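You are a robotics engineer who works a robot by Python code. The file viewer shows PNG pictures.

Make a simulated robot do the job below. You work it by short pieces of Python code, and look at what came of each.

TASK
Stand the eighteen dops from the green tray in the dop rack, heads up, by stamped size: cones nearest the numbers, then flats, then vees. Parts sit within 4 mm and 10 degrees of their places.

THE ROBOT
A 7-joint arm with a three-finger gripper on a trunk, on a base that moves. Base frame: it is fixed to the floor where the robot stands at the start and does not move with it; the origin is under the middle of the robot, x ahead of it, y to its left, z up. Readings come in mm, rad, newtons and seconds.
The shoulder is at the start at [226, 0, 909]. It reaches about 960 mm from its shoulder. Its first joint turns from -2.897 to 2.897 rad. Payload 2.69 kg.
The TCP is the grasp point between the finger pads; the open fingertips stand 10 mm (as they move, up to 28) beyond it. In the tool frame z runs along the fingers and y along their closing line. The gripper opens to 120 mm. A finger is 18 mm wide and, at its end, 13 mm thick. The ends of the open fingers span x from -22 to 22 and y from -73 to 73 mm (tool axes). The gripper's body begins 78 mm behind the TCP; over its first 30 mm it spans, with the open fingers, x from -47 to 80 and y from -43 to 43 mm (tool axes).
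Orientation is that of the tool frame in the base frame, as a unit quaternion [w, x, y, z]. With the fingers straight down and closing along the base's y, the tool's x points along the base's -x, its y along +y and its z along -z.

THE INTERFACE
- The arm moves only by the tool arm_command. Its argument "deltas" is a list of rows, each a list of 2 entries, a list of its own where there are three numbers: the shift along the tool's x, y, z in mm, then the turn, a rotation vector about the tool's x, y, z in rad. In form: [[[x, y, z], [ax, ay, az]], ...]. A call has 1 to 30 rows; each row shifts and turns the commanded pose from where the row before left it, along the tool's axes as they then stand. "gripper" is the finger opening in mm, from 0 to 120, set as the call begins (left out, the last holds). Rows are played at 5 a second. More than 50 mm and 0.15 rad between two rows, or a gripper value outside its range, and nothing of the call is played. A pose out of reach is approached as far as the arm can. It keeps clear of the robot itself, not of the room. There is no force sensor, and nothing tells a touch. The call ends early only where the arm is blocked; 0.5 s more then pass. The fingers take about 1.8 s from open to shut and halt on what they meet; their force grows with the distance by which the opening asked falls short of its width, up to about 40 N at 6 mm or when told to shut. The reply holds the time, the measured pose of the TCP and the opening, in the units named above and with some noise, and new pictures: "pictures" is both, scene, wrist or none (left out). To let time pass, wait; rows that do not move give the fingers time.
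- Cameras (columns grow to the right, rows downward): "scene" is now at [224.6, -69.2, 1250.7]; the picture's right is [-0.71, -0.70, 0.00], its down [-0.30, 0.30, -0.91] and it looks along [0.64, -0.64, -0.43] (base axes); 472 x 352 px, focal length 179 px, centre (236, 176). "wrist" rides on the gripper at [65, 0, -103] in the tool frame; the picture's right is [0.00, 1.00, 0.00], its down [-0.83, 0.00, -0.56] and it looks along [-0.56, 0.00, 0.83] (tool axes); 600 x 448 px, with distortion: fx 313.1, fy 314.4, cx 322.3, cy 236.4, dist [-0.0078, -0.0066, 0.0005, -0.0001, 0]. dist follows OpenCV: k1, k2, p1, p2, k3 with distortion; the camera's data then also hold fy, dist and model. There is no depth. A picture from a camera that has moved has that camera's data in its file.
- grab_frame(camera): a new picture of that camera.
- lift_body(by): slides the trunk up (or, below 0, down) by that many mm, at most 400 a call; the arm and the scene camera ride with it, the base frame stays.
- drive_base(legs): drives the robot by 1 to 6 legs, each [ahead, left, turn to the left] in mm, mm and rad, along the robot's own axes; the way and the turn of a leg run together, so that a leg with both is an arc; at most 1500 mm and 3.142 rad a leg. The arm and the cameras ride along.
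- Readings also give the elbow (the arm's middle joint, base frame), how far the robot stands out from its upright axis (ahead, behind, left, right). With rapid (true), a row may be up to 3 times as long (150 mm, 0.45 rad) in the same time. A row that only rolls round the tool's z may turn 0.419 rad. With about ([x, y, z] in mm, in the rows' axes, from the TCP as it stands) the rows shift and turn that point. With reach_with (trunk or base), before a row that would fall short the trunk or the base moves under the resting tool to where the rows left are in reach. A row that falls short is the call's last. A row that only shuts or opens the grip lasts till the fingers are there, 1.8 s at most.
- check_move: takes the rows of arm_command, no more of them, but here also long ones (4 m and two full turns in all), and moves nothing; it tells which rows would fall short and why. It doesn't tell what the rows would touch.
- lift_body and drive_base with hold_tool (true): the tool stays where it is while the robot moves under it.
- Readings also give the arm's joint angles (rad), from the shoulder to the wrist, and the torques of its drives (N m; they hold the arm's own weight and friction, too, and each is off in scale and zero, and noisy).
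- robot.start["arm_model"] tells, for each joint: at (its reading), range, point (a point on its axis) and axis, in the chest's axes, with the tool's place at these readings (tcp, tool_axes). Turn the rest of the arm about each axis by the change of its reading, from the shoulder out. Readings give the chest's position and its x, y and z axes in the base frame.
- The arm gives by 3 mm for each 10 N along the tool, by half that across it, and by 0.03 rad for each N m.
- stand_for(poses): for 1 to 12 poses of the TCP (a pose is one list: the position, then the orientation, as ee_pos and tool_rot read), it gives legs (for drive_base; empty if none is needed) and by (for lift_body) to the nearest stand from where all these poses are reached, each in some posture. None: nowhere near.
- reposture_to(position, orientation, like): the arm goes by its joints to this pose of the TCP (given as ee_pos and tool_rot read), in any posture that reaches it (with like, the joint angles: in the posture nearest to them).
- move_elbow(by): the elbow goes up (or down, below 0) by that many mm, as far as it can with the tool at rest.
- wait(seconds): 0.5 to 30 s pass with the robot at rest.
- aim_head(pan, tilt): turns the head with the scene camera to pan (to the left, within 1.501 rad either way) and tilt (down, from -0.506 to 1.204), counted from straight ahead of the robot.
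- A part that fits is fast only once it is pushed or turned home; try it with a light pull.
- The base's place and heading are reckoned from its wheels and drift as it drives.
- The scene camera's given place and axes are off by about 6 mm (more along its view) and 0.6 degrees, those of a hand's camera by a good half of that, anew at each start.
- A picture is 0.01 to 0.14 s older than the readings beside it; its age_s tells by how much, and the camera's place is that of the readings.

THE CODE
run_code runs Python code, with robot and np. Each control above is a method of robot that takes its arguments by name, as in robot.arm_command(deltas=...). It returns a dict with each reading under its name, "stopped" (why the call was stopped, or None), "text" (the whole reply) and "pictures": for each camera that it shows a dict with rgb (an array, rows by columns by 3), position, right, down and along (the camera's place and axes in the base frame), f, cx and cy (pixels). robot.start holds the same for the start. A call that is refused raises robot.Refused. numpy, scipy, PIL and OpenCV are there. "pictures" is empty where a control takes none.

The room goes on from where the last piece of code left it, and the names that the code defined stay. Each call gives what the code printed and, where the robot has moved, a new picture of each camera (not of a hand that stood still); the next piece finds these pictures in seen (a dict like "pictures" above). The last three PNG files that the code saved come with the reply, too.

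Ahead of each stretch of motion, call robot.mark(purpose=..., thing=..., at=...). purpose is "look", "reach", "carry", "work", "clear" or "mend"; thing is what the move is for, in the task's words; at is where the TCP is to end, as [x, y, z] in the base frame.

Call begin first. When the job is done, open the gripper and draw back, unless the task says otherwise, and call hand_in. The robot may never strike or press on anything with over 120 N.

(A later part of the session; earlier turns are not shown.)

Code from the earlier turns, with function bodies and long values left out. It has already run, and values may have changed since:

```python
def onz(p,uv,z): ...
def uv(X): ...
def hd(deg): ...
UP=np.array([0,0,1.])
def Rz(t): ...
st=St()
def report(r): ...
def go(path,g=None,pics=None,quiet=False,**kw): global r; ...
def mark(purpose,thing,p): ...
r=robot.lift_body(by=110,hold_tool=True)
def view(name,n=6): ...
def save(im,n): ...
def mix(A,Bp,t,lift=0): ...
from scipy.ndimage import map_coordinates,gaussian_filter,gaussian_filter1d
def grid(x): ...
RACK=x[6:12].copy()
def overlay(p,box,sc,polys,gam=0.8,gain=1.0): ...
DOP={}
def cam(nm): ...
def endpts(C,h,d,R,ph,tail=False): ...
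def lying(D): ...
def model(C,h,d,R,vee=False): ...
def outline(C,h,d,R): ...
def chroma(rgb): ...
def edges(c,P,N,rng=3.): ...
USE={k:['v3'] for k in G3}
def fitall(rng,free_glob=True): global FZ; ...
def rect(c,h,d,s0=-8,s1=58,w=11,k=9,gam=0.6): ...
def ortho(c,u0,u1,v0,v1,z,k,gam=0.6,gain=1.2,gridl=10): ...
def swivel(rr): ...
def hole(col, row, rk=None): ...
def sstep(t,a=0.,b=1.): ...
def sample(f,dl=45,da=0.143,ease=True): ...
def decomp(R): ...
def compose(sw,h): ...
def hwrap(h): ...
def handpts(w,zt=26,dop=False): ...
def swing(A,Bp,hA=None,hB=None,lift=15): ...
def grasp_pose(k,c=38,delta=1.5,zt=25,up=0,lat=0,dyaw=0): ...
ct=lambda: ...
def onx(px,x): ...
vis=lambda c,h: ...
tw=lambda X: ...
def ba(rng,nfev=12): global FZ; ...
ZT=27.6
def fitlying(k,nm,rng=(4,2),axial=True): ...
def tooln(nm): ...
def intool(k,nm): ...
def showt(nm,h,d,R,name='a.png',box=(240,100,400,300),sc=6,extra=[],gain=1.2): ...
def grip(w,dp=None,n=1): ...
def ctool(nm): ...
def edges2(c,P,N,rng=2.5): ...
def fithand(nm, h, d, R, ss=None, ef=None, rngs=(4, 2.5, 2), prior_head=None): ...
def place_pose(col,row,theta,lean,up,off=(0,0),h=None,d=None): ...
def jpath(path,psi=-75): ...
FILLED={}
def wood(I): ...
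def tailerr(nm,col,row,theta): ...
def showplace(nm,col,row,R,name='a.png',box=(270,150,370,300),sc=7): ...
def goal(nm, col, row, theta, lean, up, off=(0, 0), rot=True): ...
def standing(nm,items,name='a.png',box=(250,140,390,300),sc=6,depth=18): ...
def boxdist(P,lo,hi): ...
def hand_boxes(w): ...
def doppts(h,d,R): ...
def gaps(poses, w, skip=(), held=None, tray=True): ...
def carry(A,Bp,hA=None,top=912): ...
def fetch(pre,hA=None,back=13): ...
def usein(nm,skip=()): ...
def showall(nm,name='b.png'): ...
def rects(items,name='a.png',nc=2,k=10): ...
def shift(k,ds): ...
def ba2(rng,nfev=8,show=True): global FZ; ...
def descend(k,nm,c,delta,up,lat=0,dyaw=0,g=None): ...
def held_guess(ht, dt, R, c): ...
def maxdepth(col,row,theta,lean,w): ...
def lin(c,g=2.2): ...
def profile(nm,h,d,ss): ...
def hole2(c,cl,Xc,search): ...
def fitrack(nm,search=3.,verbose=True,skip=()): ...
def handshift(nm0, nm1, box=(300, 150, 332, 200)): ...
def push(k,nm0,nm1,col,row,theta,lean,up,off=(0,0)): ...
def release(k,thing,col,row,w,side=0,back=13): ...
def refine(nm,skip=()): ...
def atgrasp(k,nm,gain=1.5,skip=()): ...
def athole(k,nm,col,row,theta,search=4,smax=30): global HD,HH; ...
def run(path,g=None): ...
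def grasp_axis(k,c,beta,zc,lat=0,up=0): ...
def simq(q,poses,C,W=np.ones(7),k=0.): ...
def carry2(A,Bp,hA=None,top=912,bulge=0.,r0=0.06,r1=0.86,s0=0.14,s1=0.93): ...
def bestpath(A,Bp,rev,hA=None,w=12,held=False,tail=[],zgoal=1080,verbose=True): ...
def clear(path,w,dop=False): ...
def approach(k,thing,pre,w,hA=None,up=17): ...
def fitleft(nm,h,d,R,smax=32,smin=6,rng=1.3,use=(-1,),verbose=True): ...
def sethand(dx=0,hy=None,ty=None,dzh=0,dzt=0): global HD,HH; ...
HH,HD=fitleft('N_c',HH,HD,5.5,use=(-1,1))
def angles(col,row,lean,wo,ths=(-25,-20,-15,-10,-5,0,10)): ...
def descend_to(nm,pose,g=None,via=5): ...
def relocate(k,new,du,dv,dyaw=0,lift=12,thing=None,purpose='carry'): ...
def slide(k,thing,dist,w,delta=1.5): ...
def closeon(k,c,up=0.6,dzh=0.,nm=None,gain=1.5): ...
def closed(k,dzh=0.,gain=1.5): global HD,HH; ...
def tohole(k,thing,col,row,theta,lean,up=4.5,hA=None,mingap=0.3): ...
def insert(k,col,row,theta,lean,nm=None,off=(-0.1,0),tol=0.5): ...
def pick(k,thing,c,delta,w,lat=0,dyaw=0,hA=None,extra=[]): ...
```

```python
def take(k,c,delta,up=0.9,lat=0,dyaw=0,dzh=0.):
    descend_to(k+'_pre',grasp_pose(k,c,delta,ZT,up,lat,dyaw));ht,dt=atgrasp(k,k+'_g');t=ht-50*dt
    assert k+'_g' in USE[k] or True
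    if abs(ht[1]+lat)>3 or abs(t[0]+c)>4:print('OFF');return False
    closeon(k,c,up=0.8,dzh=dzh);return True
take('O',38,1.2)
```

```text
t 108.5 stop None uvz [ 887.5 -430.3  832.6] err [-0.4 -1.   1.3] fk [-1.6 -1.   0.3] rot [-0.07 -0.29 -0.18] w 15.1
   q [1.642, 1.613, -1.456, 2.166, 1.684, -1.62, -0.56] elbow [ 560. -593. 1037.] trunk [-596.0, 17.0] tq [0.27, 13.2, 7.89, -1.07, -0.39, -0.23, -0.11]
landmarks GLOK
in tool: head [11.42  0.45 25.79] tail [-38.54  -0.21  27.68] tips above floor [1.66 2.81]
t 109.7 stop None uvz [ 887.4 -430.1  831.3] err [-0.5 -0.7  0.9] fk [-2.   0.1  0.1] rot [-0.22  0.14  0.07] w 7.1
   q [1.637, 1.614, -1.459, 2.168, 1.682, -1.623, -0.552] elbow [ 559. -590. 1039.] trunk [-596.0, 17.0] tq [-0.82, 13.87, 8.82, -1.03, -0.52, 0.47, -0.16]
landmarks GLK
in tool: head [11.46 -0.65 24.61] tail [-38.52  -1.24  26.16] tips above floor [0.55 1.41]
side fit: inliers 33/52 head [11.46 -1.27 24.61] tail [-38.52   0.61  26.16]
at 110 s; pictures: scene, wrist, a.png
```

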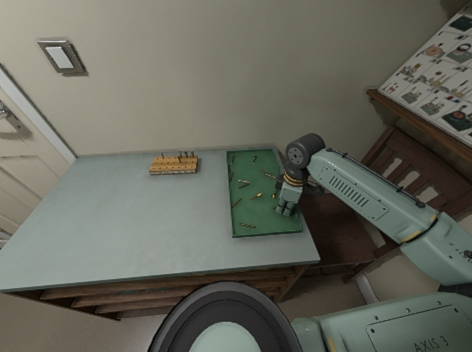

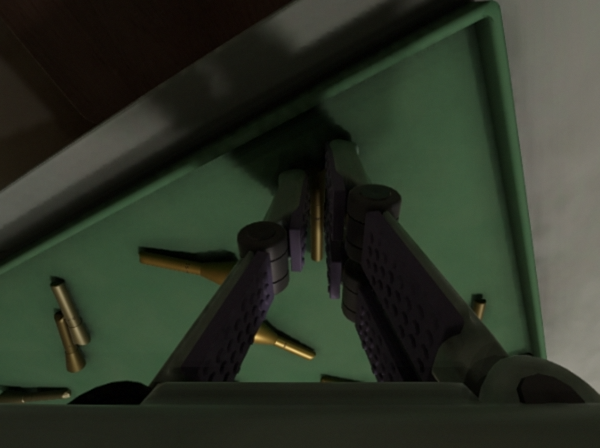

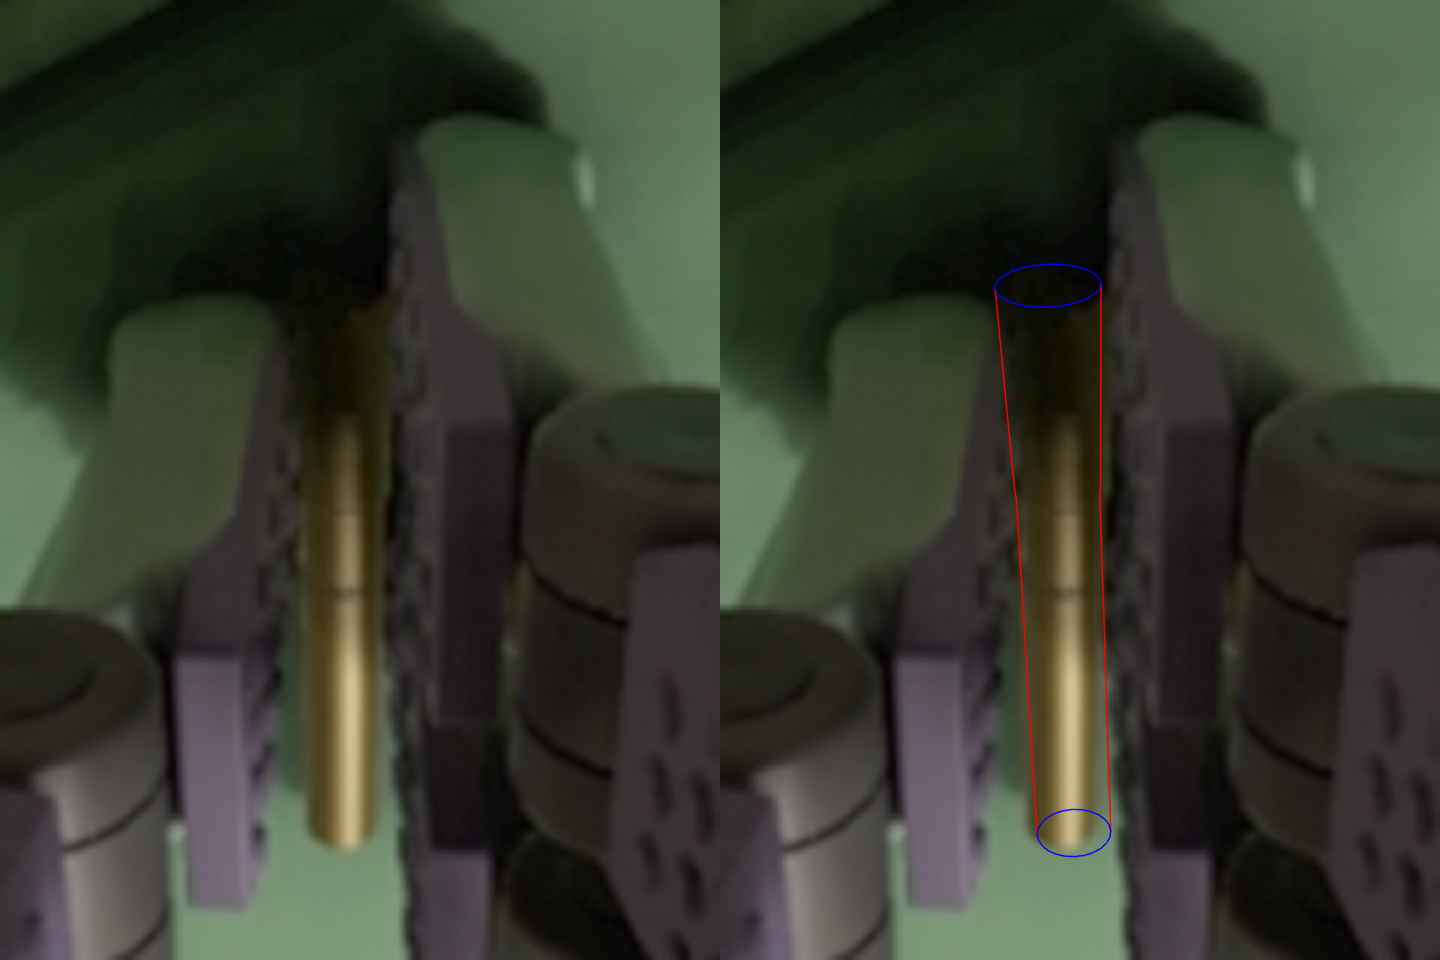

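```python
sethand(0,-0.2,-0.4);angles(4,2,2.5,12,(-5,0))
e=tohole('O','7.5 vee dop',4,2,-2,2.5)
```

```text
-5 {'hole19': 6.4} {'hole19': 4.0} q6 -1.63
0 {'hole19': 6.5} {'hole19': 4.0} q6 -1.54
path: bulge 0 (0.06, 0.86, 0.14, 0.93) rows 20 elbow z 1046..1110 end 1075 joint margin 0.26 [ 0.26  1.78 -2.14  1.9   0.12 -1.57 -0.97]
lowest z: mid 846 end [840. 832. 829. 814.]  max u 1190
max depth 16.4 {'hole19': 6.5}
t 114.6 stop None uvz [1163.2    1.5  870.3] err [ 1.  -0.6 -0.2] fk [-1.1  0.6 -0.9] rot [ 0.22  0.02 -0.06] w 7.1
   q [0.272, 1.803, -2.11, 1.92, 0.141, -1.567, -0.993] elbow [ 893. -291. 1082.] trunk [-596.0, 17.0] tq [0.41, 19.94, 9.63, -1.55, -1.33, -0.85, -0.12]
rack [1154.78  -24.49  825.34] yaw -1.59 holes [0, 4, 7, 8, 11, 20] rms 0.05 sd [0.07 0.08 0.06]
side fit: inliers 24/24 head [11.46  0.21 24.61] tail [-38.52  -0.29  26.16]
tail - hole: fwd -0.12 right -0.66 up 4.28   lean fwd 2.5 right 0.2
at 115 s; pictures: scene, wrist, a.png
```

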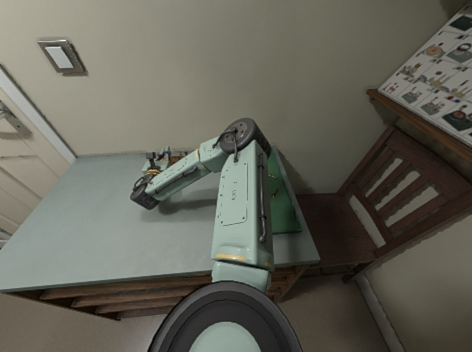

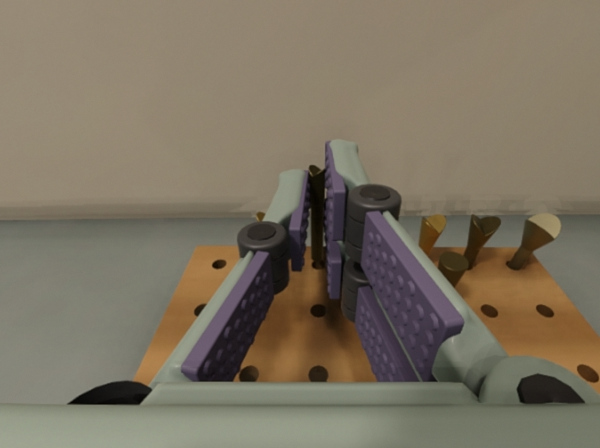

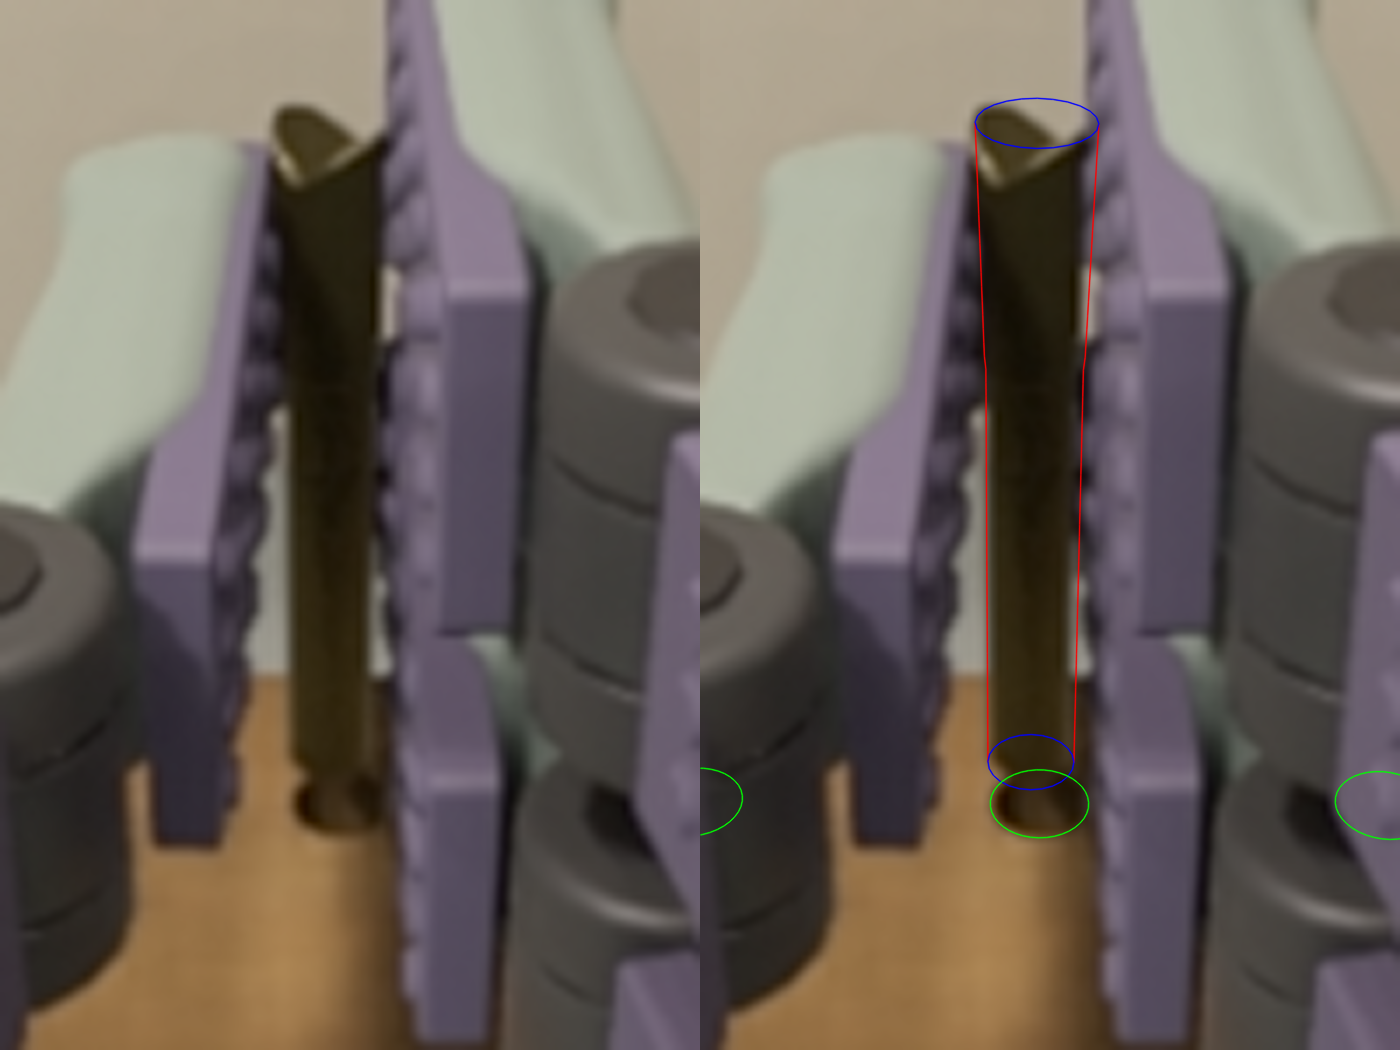

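```python
def insert(k,col,row,theta,lean,nm=None,off=(-0.1,0),tol=0.58,drift=0.35):
    nm=nm or k+'_h';md=maxdepth(col,row,theta,lean,r['width']);dep=min(md-1.9,10.0);O_=hd(theta)*off[0]+hd(theta-90)*off[1]
    def step(nm,up,gain,ff=0):
        pt,Rt=tooln(nm);e=pt+Rt@(HH-50*HD)-hole(col,row)-O_+hd(theta-90)*ff;go([(st.p-np.r_[e[:2]*gain,e[2]-up],st.R)],quiet=True)
    def look(nm):
        view(nm,6);fitrack(nm,1.5,False);e=tailerr(nm,col,row,theta);return e,np.linalg.norm((e-O_)[:2])
    for it,up in enumerate((1.0,0.2,0.0)):
        step(nm,up,0.75 if it==0 else 0.8,drift if it==0 else 0);nm=k+'_m%d'%it;e,lat=look(nm)
        if lat<tol:break
    else: showplace(nm,col,row,DOP[k]['R']);print('NOT CENTRED');return False
    step(nm,-4.5,0.7);e,lat=look(k+'_i');sh=handshift(nm,k+'_i',(302,165,326,200))
    if e[2]>-3.0 or lat>1.2 or abs(sh[1])>0.7:showplace(k+'_i',col,row,DOP[k]['R']);print('CHECK',sh);report(r);return False
    step(k+'_i',-dep,0.7);e,lat=look(k+'_j');showplace(k+'_j',col,row,DOP[k]['R'],'b.png',sc=5);sh=handshift(nm,k+'_j',(302,165,326,200));print('slip',sh,'rack',uv(RACK[:3])[0].round(1),np.degrees(RACK[3]).round(2));report(r)
    return e[2]<-dep+1.8 and abs(sh[1])<0.9
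def release(k,thing,col,row,w,side=0,back=13):
    z=st.R[:,2]*[1,1,0];z/=np.linalg.norm(z);y=np.cross(z,UP);p0=st.p+y*side
    w1=(p0-z*back+UP*2,st.R);w2=(p0-z*(back+9)+UP*24,st.R);mark('clear',thing,w2[0])
    go([(p0,st.R),(p0,st.R),w1,w2],g=w);FILLED[row*7+col]=DOP[k]['R'];nm=k+'_o';view(nm,6);fitrack(nm,2.5)
    c=cam(nm);pl=[]
    for kk,R in FILLED.items():pl+=outline(c['position'],grid(RACK)[kk]+UP*30,UP,R)[2:3]
    save(overlay(c,(60,130,580,380),3,pl,0.7,1.2),'a.png')
if insert('O',4,2,-2,2.5,off=(0.2,0)):release('O','7.5 vee dop',4,2,12.5)
```

```text
tail - hole: fwd 0.04 right -1.63 up 1.22   lean fwd 2.5 right 0.2
tail - hole: fwd -0.08 right 0.85 up 0.38   lean fwd 2.5 right 0.2
tail - hole: fwd -0.14 right 0.94 up 0.14   lean fwd 2.6 right 0.2
NOT CENTRED
at 116 s; pictures: scene, wrist, a.png
```

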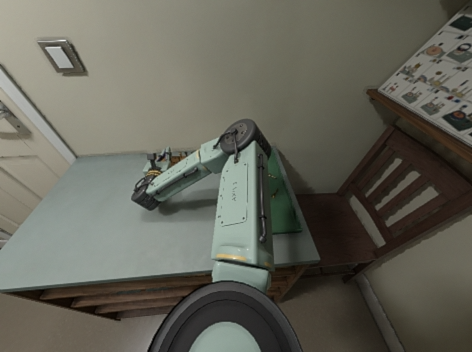

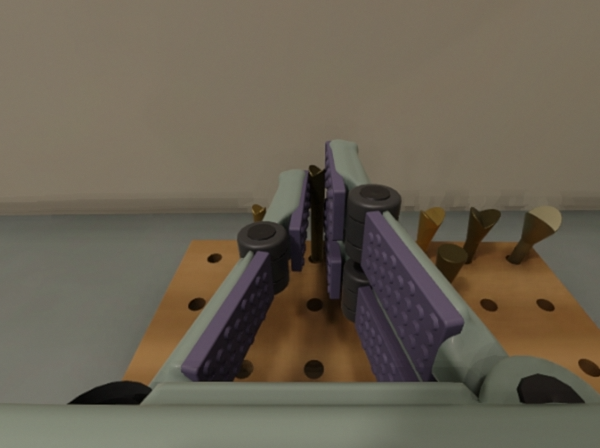

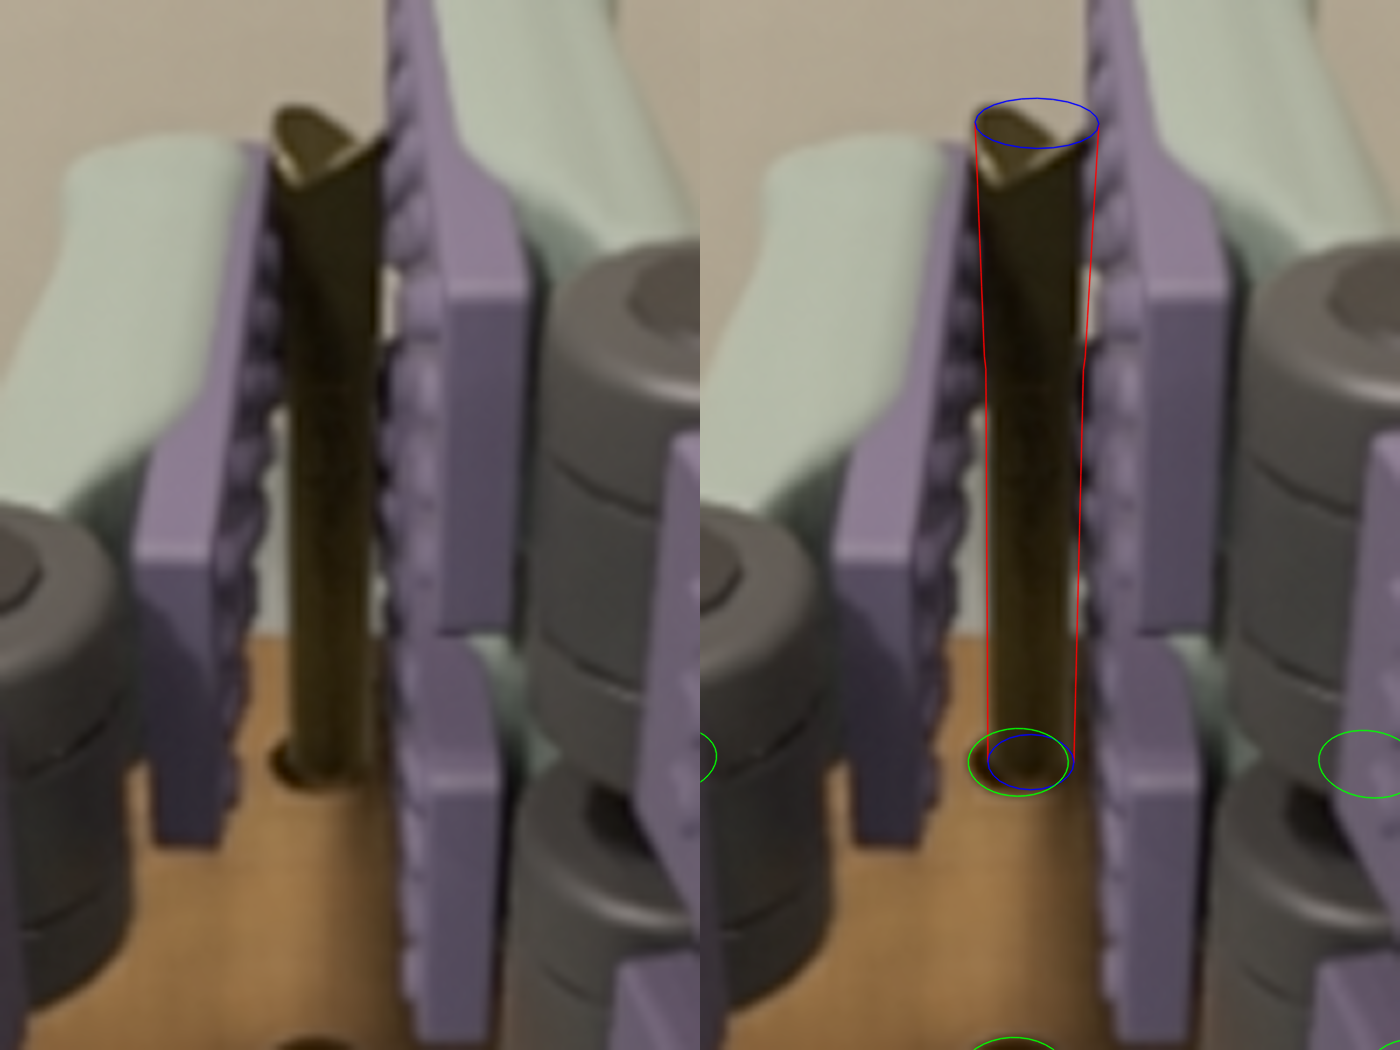

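```python
def rolltrim(right):
    # roll about the tool's z so that the tail moves by 'right' mm
    t=HH-50*HD;go([(st.p,st.R@Rz(right/t[0]))],quiet=True)
def insert(k,col,row,theta,lean,nm=None,off=(-0.1,0),tol=0.5,first=True):
    nm=nm or k+'_h';md=maxdepth(col,row,theta,lean,r['width']);dep=min(md-1.9,10.0);O_=hd(theta)*off[0]+hd(theta-90)*off[1];Fw,Rg=hd(theta),hd(theta-90)
    def err(nm):pt,Rt=tooln(nm);return pt+Rt@(HH-50*HD)-hole(col,row)-O_
    def step(nm,up,gain):e=err(nm);go([(st.p-np.r_[e[:2]*gain,e[2]-up],st.R)],quiet=True)
    def look(nm):view(nm,6);fitrack(nm,1.5,False);return tailerr(nm,col,row,theta)-O_
    if first:step(nm,0.9,0.7);nm=k+'_m';e=look(nm)
    else:e=err(nm)
    for it in range(3):
        if np.hypot(e@Fw,e@Rg)<tol+0.1*it:break
        t=HH-50*HD;rl=np.clip(-e@Rg,-1.3,1.3);dp=-Fw*(e@Fw)*0.9*(abs(e@Fw)>0.35)+Rg*(-e@Rg-rl)
        go([(st.p+dp,st.R@Rz(rl/t[0]))],quiet=True);nm=k+'_t%d'%it;e=look(nm)
    else:
        if np.hypot(e@Fw,e@Rg)>0.7:showplace(nm,col,row,DOP[k]['R']);print('NOT CENTRED');return False
    step(nm,-4.5,0.5);e=look(k+'_i');sh=handshift(nm,k+'_i',(302,165,326,200))
    if e[2]>-3.0 or np.linalg.norm(e[:2])>1.3 or abs(sh[1])>0.7:showplace(k+'_i',col,row,DOP[k]['R']);print('CHECK',sh);report(r);return False
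    step(k+'_i',-dep,0.7);e=look(k+'_j');showplace(k+'_j',col,row,DOP[k]['R'],'b.png',sc=5);sh=handshift(nm,k+'_j',(302,165,326,200));print('slip',sh,'rack',uv(RACK[:3])[0].round(1),np.degrees(RACK[3]).round(2));report(r)
    return e[2]<-dep+1.8 and abs(sh[1])<0.9
if insert('O',4,2,-2,2.5,nm='O_m2',off=(0.1,0.1),first=False):release('O','7.5 vee dop',4,2,12.5)
```

```text
tail - hole: fwd -0.03 right 0.07 up 0.34   lean fwd 2.5 right 1.4
tail - hole: fwd 0.04 right -0.13 up -5.04   lean fwd 2.6 right 1.4
tail - hole: fwd -0.17 right -0.21 up -10.78   lean fwd 2.6 right 1.4
slip (0.0, 0.0, 1.0) rack [1154.5  -24.5  824.8] -1.93
t 117.4 stop None uvz [1161.7    0.5  855.4] err [-1.2 -0.5 -0.6] fk [-0.5 -0.4 -2.6] rot [ 0.01  0.15 -0.02] w 7.1
   q [0.265, 1.78, -2.135, 1.908, 0.119, -1.569, -0.955] elbow [ 896. -292. 1076.] trunk [-596.0, 17.0] tq [0.24, 19.08, 9.02, -1.51, -1.52, -0.94, -0.08]
t 118.9 stop None uvz [1140.     0.6  878.7] err [-0.9 -1.1 -1.3] fk [-0.2 -1.2 -1.9] rot [ 0.19 -0.09 -0.08] w 12.3
   q [0.29, 1.822, -2.089, 1.997, 0.154, -1.618, -0.976] elbow [ 894. -297. 1089.] trunk [-596.0, 17.0] tq [-0.65, 17.71, 10.06, -2.26, -1.58, -0.9, -0.08]
rack [1155.39  -24.1   824.79] yaw -1.92 holes [0, 4, 5, 7, 8, 11] rms 0.04 sd [0.09 0.06 0.11]
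at 119 s; pictures: scene, wrist, b.png, a.png
```

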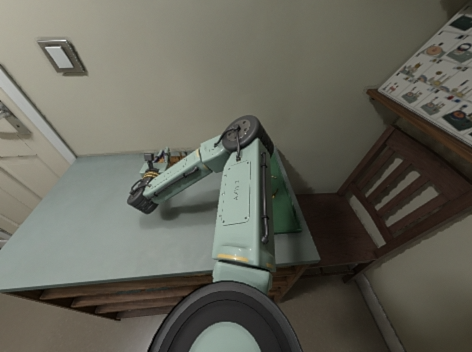

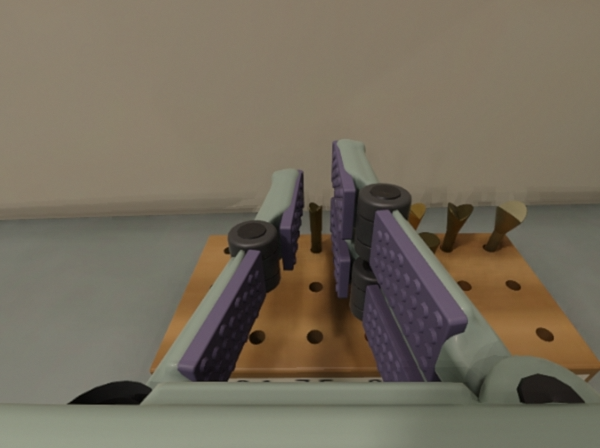

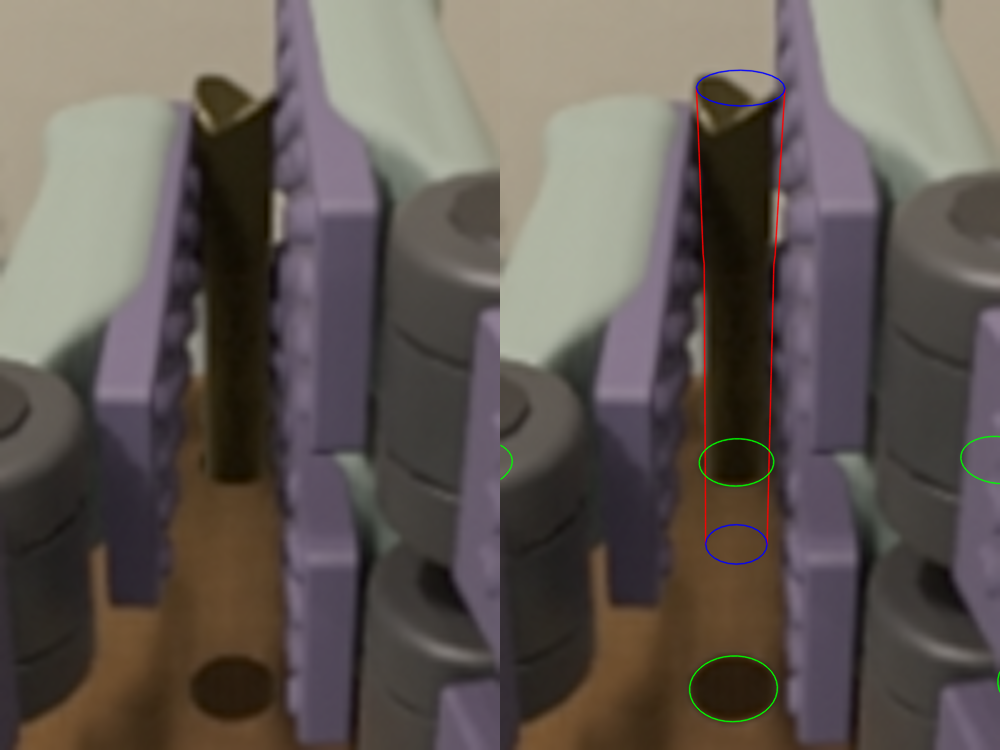

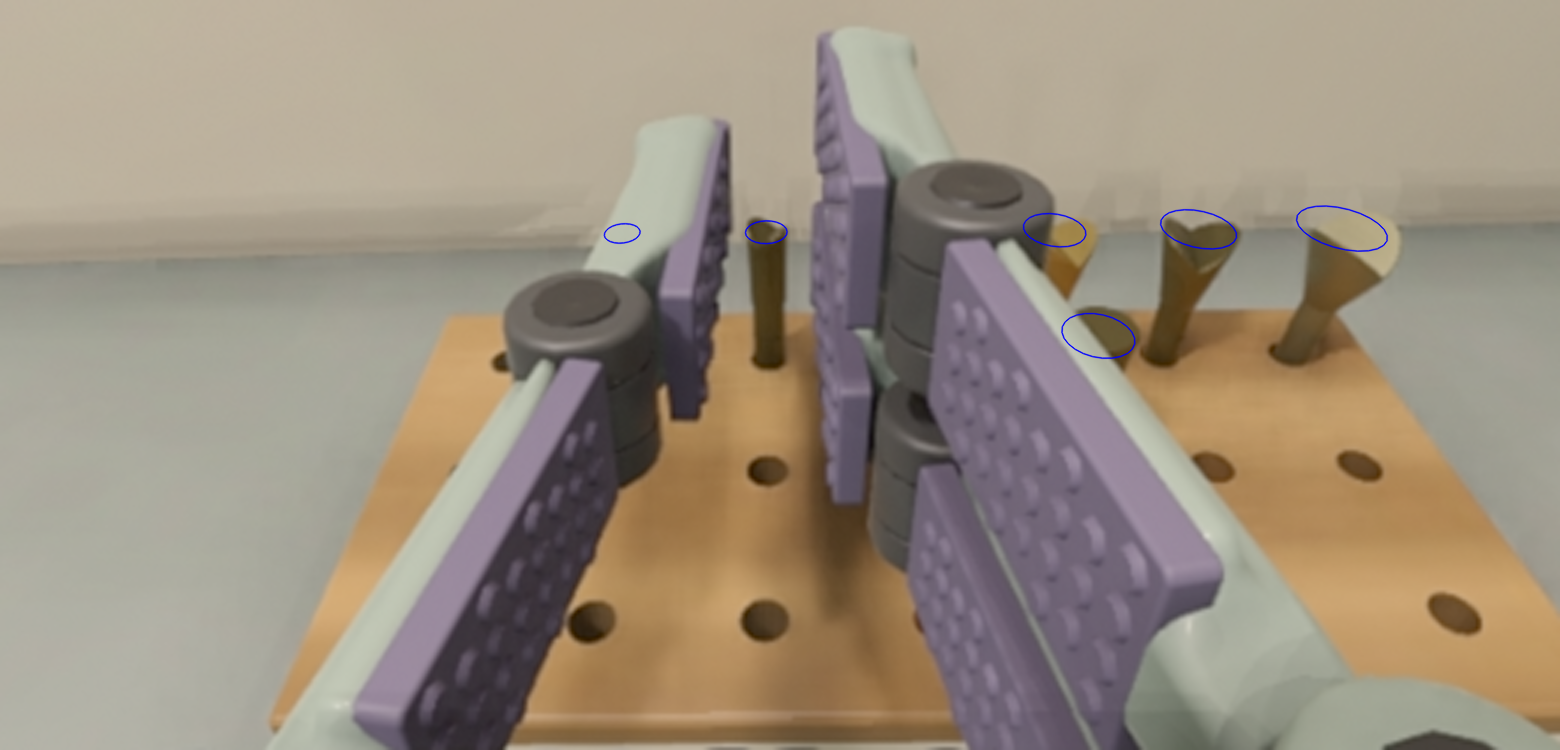

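```python
for nm in('O_o','R2_o','N_o'):
    c=cam(nm);o=[]
    for x in(60,120,480,540):
        col=c['rgb'][150:260,x-3:x+4].mean(1);q=(col[:,0]-col[:,2])/col.sum(1);y=150+np.argmin(gaussian_filter1d(q,1,order=1));o.append(uv(onz(c,(x,y),801))[0,0].round(1))
    print(nm,o)
def handpts(w,zt=ZT,dop=False):
    def bx(lo,hi): return np.array([[x,y,z] for x in(lo[0],hi[0]) for y in(lo[1],hi[1]) for z in(lo[2],hi[2])],float)
    o=[bx((-22,w/2,-20),(22,w/2+13,zt)),bx((-9,-w/2-13,-20),(9,-w/2,zt)),bx((-26,-43,-135),(26,43,-78)),bx((-47,-12,-130),(-26,12,-98)),bx((45,-14,-125),(83,14,-90))]
    t=np.arange(12)*np.pi/6;o+=[np.c_[rr*np.cos(t),rr*np.sin(t),0*t+z] for rr,z in((42,-170),(54,-235),(40,-272))]
    if dop:o.append(np.array([[-40,0,zt-3.]]))
    return np.vstack(o)
for k,dl in(('B',0),('B',-1),('A',0),('A',-2.5)):print(k,dl,end=' ');clear([grasp_pose(k,35,dl,ZT,1)],19)
pre=grasp_pose('B',35,0,ZT,18);pth=bestpath(pre,(st.p,st.R),True);z=clear(pth,19)
```

```text
O_o [np.float64(1263.4), np.float64(1263.7), np.float64(1264.1), np.float64(1263.4)]
R2_o [np.float64(1265.0), np.float64(1264.2), np.float64(1264.0), np.float64(1264.0)]
N_o [np.float64(1264.3), np.float64(1264.1), np.float64(1264.6), np.float64(1264.9)]
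B 0 lowest z: mid 803 end [803.]  max u 1247
B -1 lowest z: mid 803 end [803.]  max u 1245
A 0 lowest z: mid 803 end [803.]  max u 1258
A -2.5 lowest z: mid 803 end [803.]  max u 1253
path: bulge -0.2 (0.06, 0.86, 0.14, 0.93) rows 13 elbow z 1076..1149 end 1076 joint margin 0.20 [ 0.83  1.74 -1.64  1.16  1.76 -1.57 -2.39]
lowest z: mid 877 end [875. 867. 838. 820.]  max u 1247
at 119 s; pictures: none, as the robot has not moved
```

```python
nm=pick('B','13 flat dop',35.5,0,20,extra=['A','F','C'])
```

```text
{'B': 3.5}
path: bulge -0.2 (0.06, 0.86, 0.14, 0.93) rows 13 elbow z 1076..1149 end 1076 joint margin 0.20 [ 0.83  1.74 -1.64  1.16  1.76 -1.57 -2.39]
lowest z: mid 877 end [875. 867. 838. 820.]  max u 1247
{'B': 8.7}
t 121.9 stop None uvz [1167.1 -375.8  848. ] err [1.1 1.3 0. ] fk [ 1.1  0.3 -2.3] rot [0.15 0.06 0.03] w 20.7
   q [0.826, 1.702, -1.59, 1.154, 1.702, -1.604, -2.386] elbow [ 817. -463. 1066.] trunk [-596.0, 17.0] tq [0.35, 23.72, 9.86, -1.08, -0.13, 0.02, 0.01]
landmarks HABCD
FZ 802.32 he [-3.8   1.25  0.98] [-0.02  0.46 -0.22]
view fix [-0.57 -0.63 -0.01]
moved 0.16 seen True
at 122 s; pictures: scene, wrist, b.png, c.png
```

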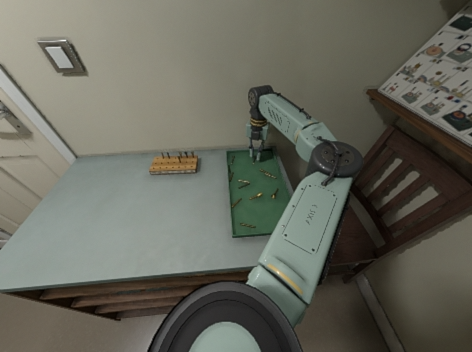

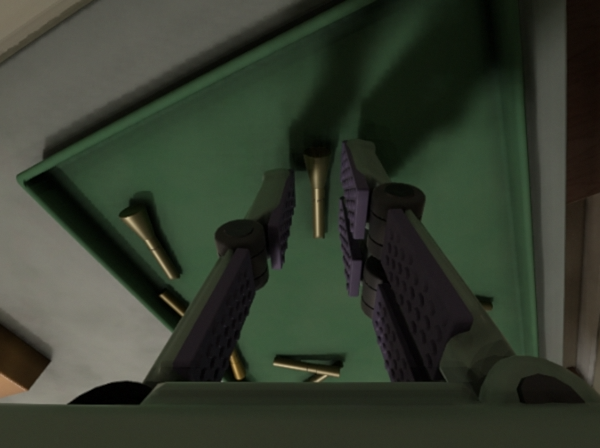

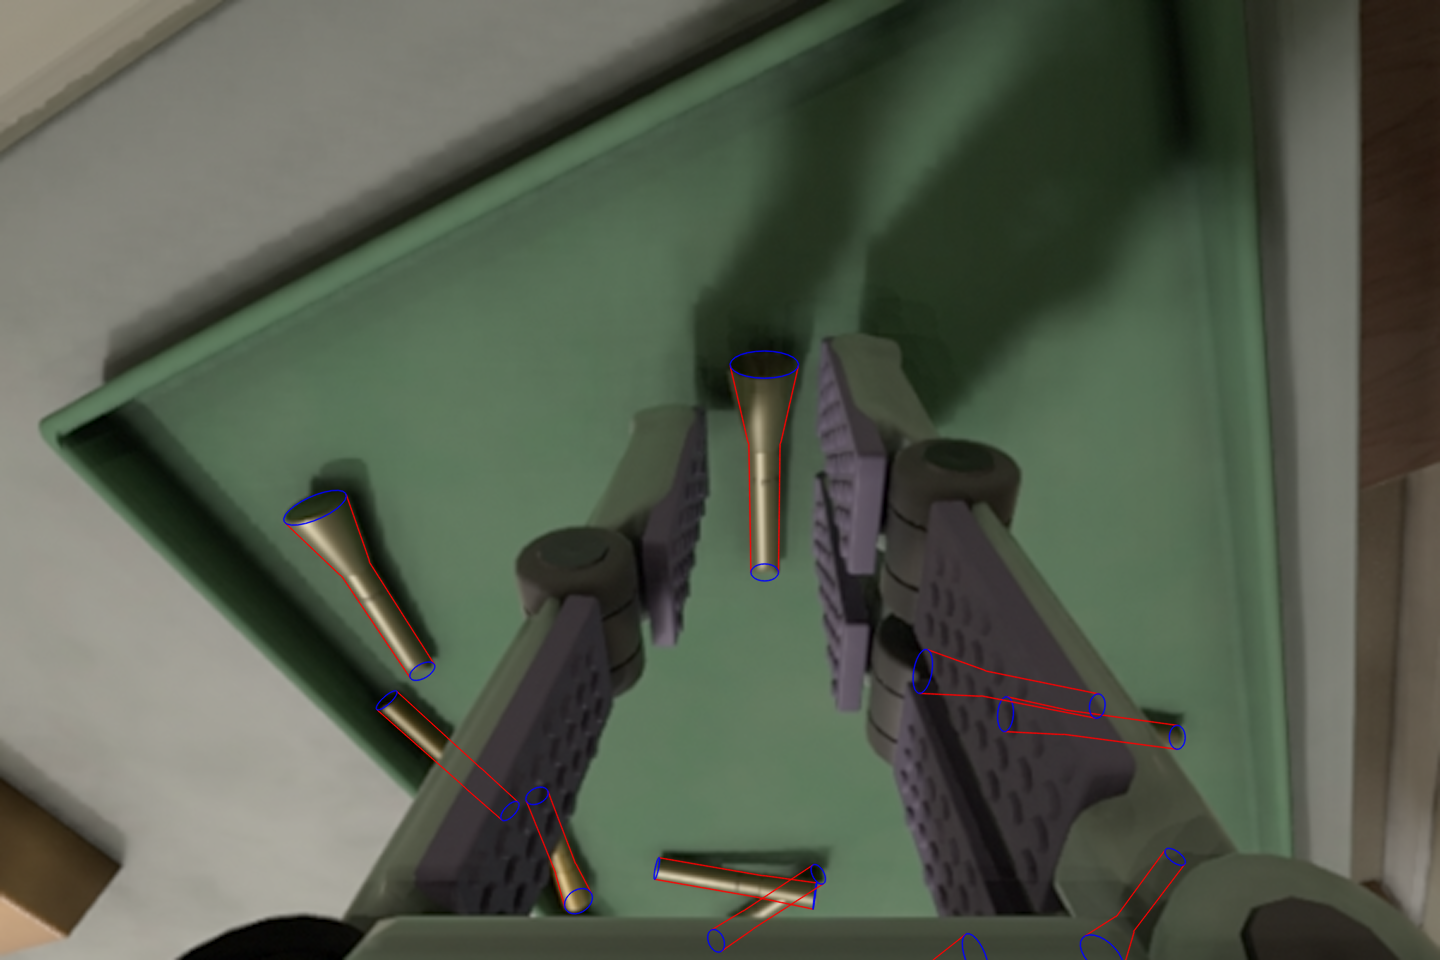

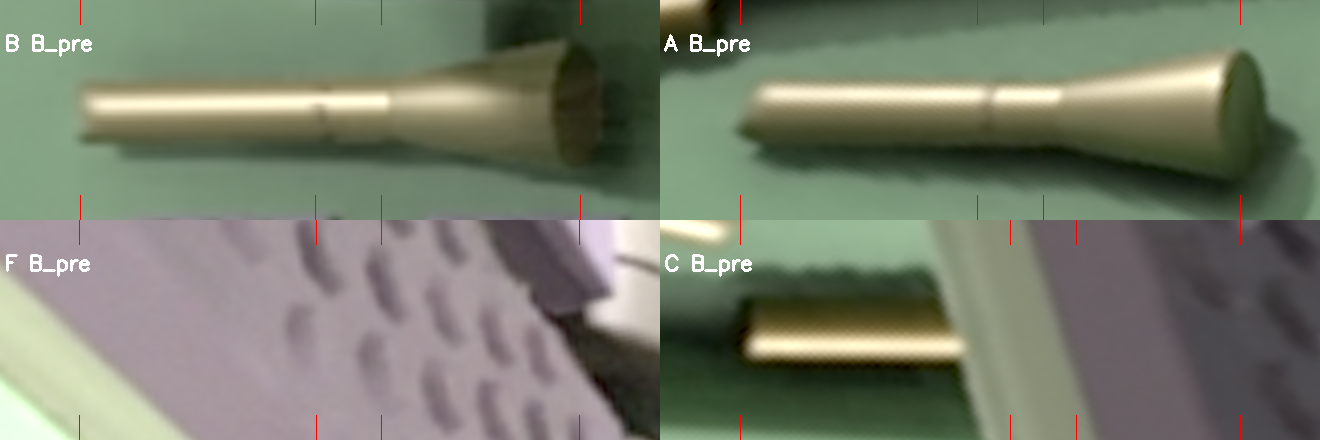

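```python
pre=grasp_pose('A',35.5,-2,ZT,18);A_=(st.p,st.R);path=sample(lambda t:mix(A_,pre,sstep(t),5*np.sin(np.pi*t)),dl=32);clear(path,20);print(gaps(path,20),gaps([grasp_pose('A',35.5,-2,ZT,1)],20))
mark('reach','13 flat dop',pre[0]-UP*17);go(path);nm='A_pre';view(nm,8);refine(nm);showall(nm,'b.png');rects([('A',nm),('C',nm),('D',nm),('B',nm)],'c.png')
```

```text
lowest z: mid 820 end [825. 825. 823. 820.]  max u 1254
{'A': 9.0, 'B': 8.7, 'wallL': 5.1} {'A': 3.5, 'wallL': 1.9}
t 123.3 stop None uvz [1175.6 -277.3  850.1] err [1.7 1.5 1.4] fk [1.1 4.  1.6] rot [-0.05  0.06  0.02] w 20.7
   q [0.707, 1.71, -1.583, 1.241, 1.681, -1.58, -2.365] elbow [ 842. -433. 1067.] trunk [-596.0, 17.0] tq [-0.05, 21.84, 9.73, -1.08, 0.05, 0.15, -0.07]
landmarks ABCDF
FZ 802.26 he [-3.79  1.26  0.97] [-0.02  0.46 -0.23]
view fix [-0.42 -0.64  0.26]
at 123 s; pictures: scene, wrist, b.png, c.png
```

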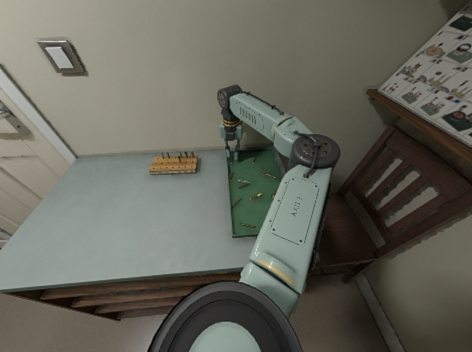

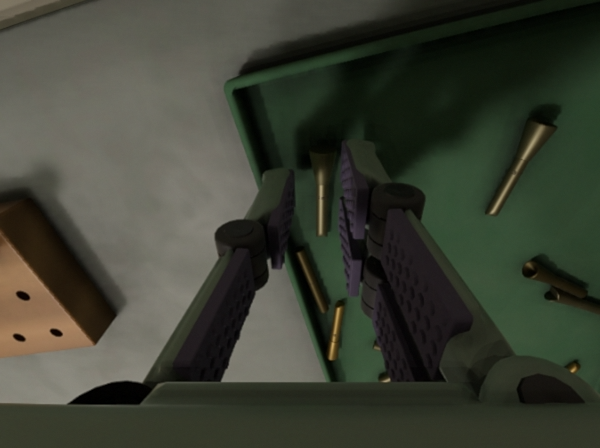

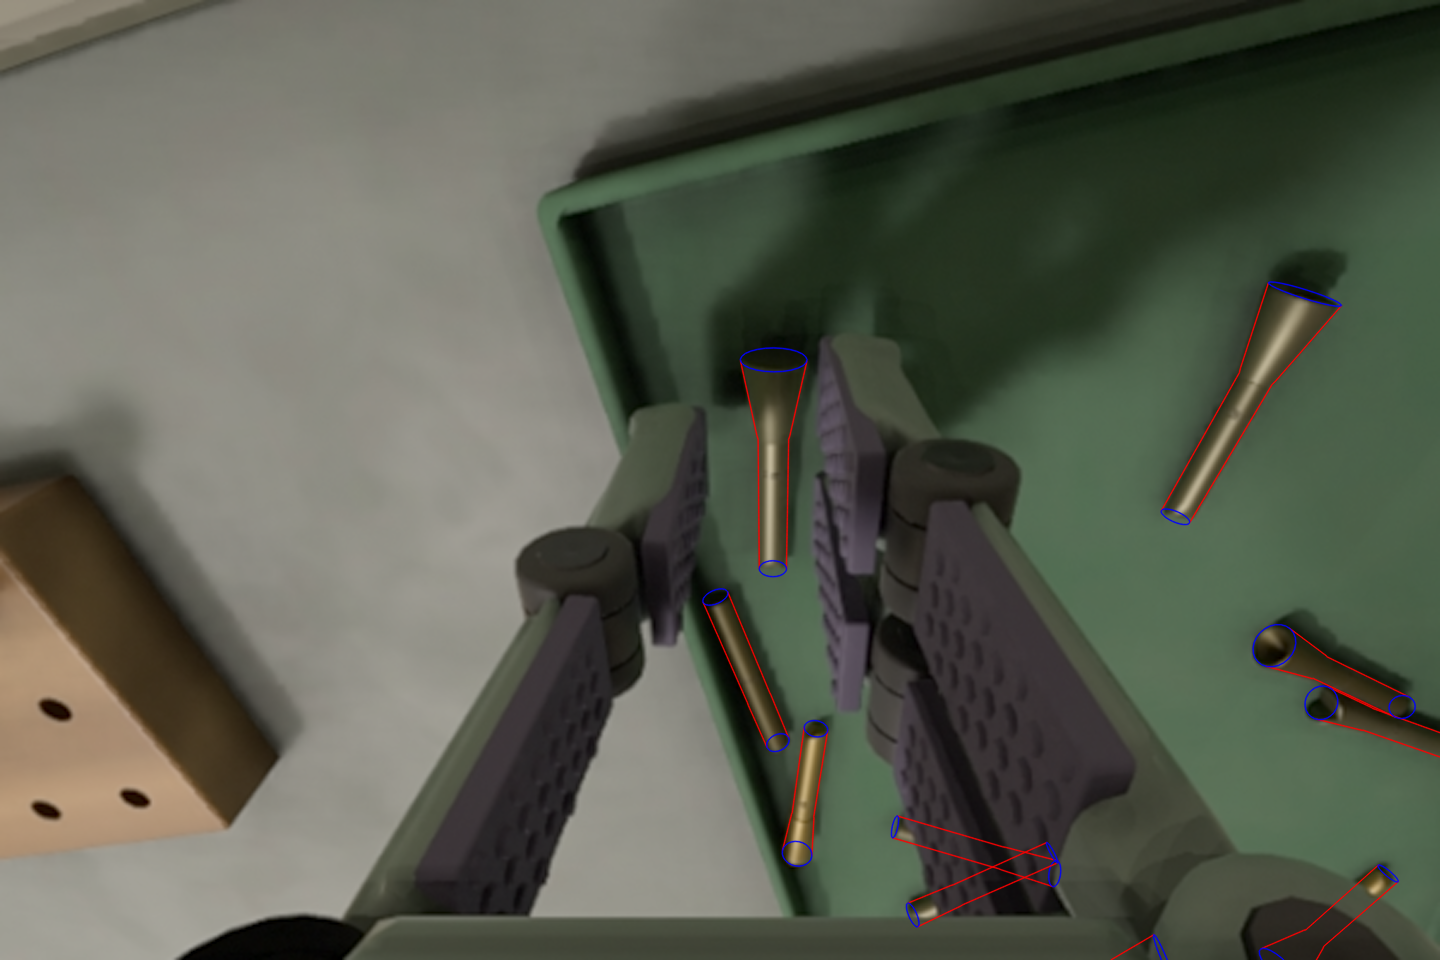

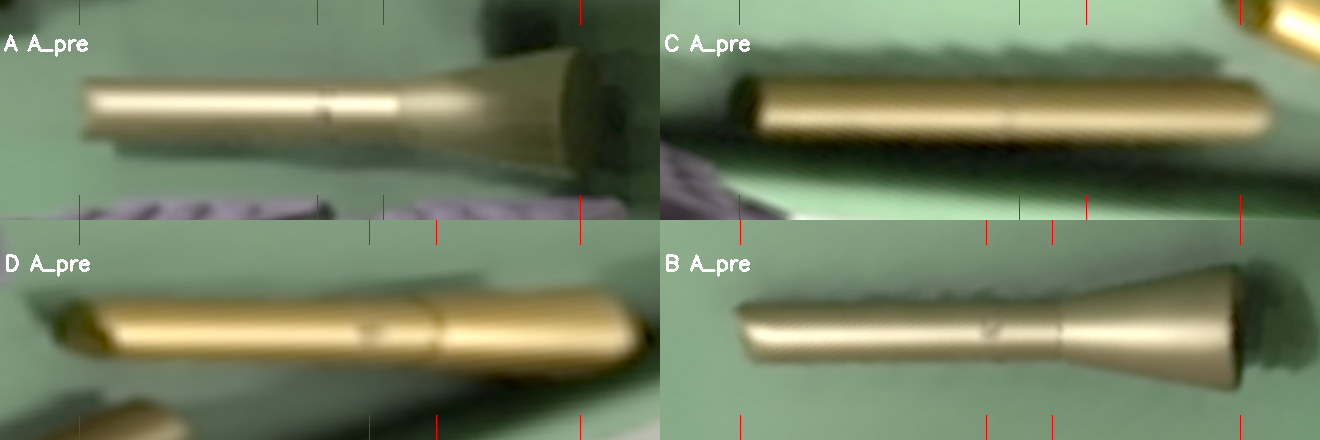

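```python
take('A',35.5,-2,up=1.0,lat=1.4)
```

```text
t 124.0 stop None uvz [1174.8 -278.9  831.4] err [1.2 1.5 0.9] fk [0.5 2.1 1.8] rot [0.06 0.03 0.06] w 20.7
   q [0.717, 1.682, -1.593, 1.253, 1.658, -1.559, -2.363] elbow [ 842. -438. 1060.] trunk [-596.0, 17.0] tq [-0.41, 20.98, 8.89, -0.63, -0.09, 0.14, -0.15]
landmarks ABCDF
in tool: head [14.59 -0.73 23.98] tail [-35.39  -0.55  25.52] tips above floor [3.14 1.57]
t 125.1 stop None uvz [1172.5 -281.2  831.5] err [-1.1 -0.8  1.7] fk [0.1 1.5 1.7] rot [-0.16  0.1   0.17] w 11.1
   q [0.717, 1.682, -1.595, 1.255, 1.655, -1.56, -2.361] elbow [ 840. -436. 1059.] trunk [-596.0, 17.0] tq [-1.8, 20.44, 9.28, 0.35, 0.45, 0.69, -0.02]
landmarks BCDF
in tool: head [14.68 -2.42 23.49] tail [-35.29  -2.14  24.96] tips above floor [2.66 1.03]
side fit: inliers 32/52 head [14.68  0.77 23.49] tail [-35.15   4.47  24.95]
at 125 s; pictures: scene, wrist, a.png
```

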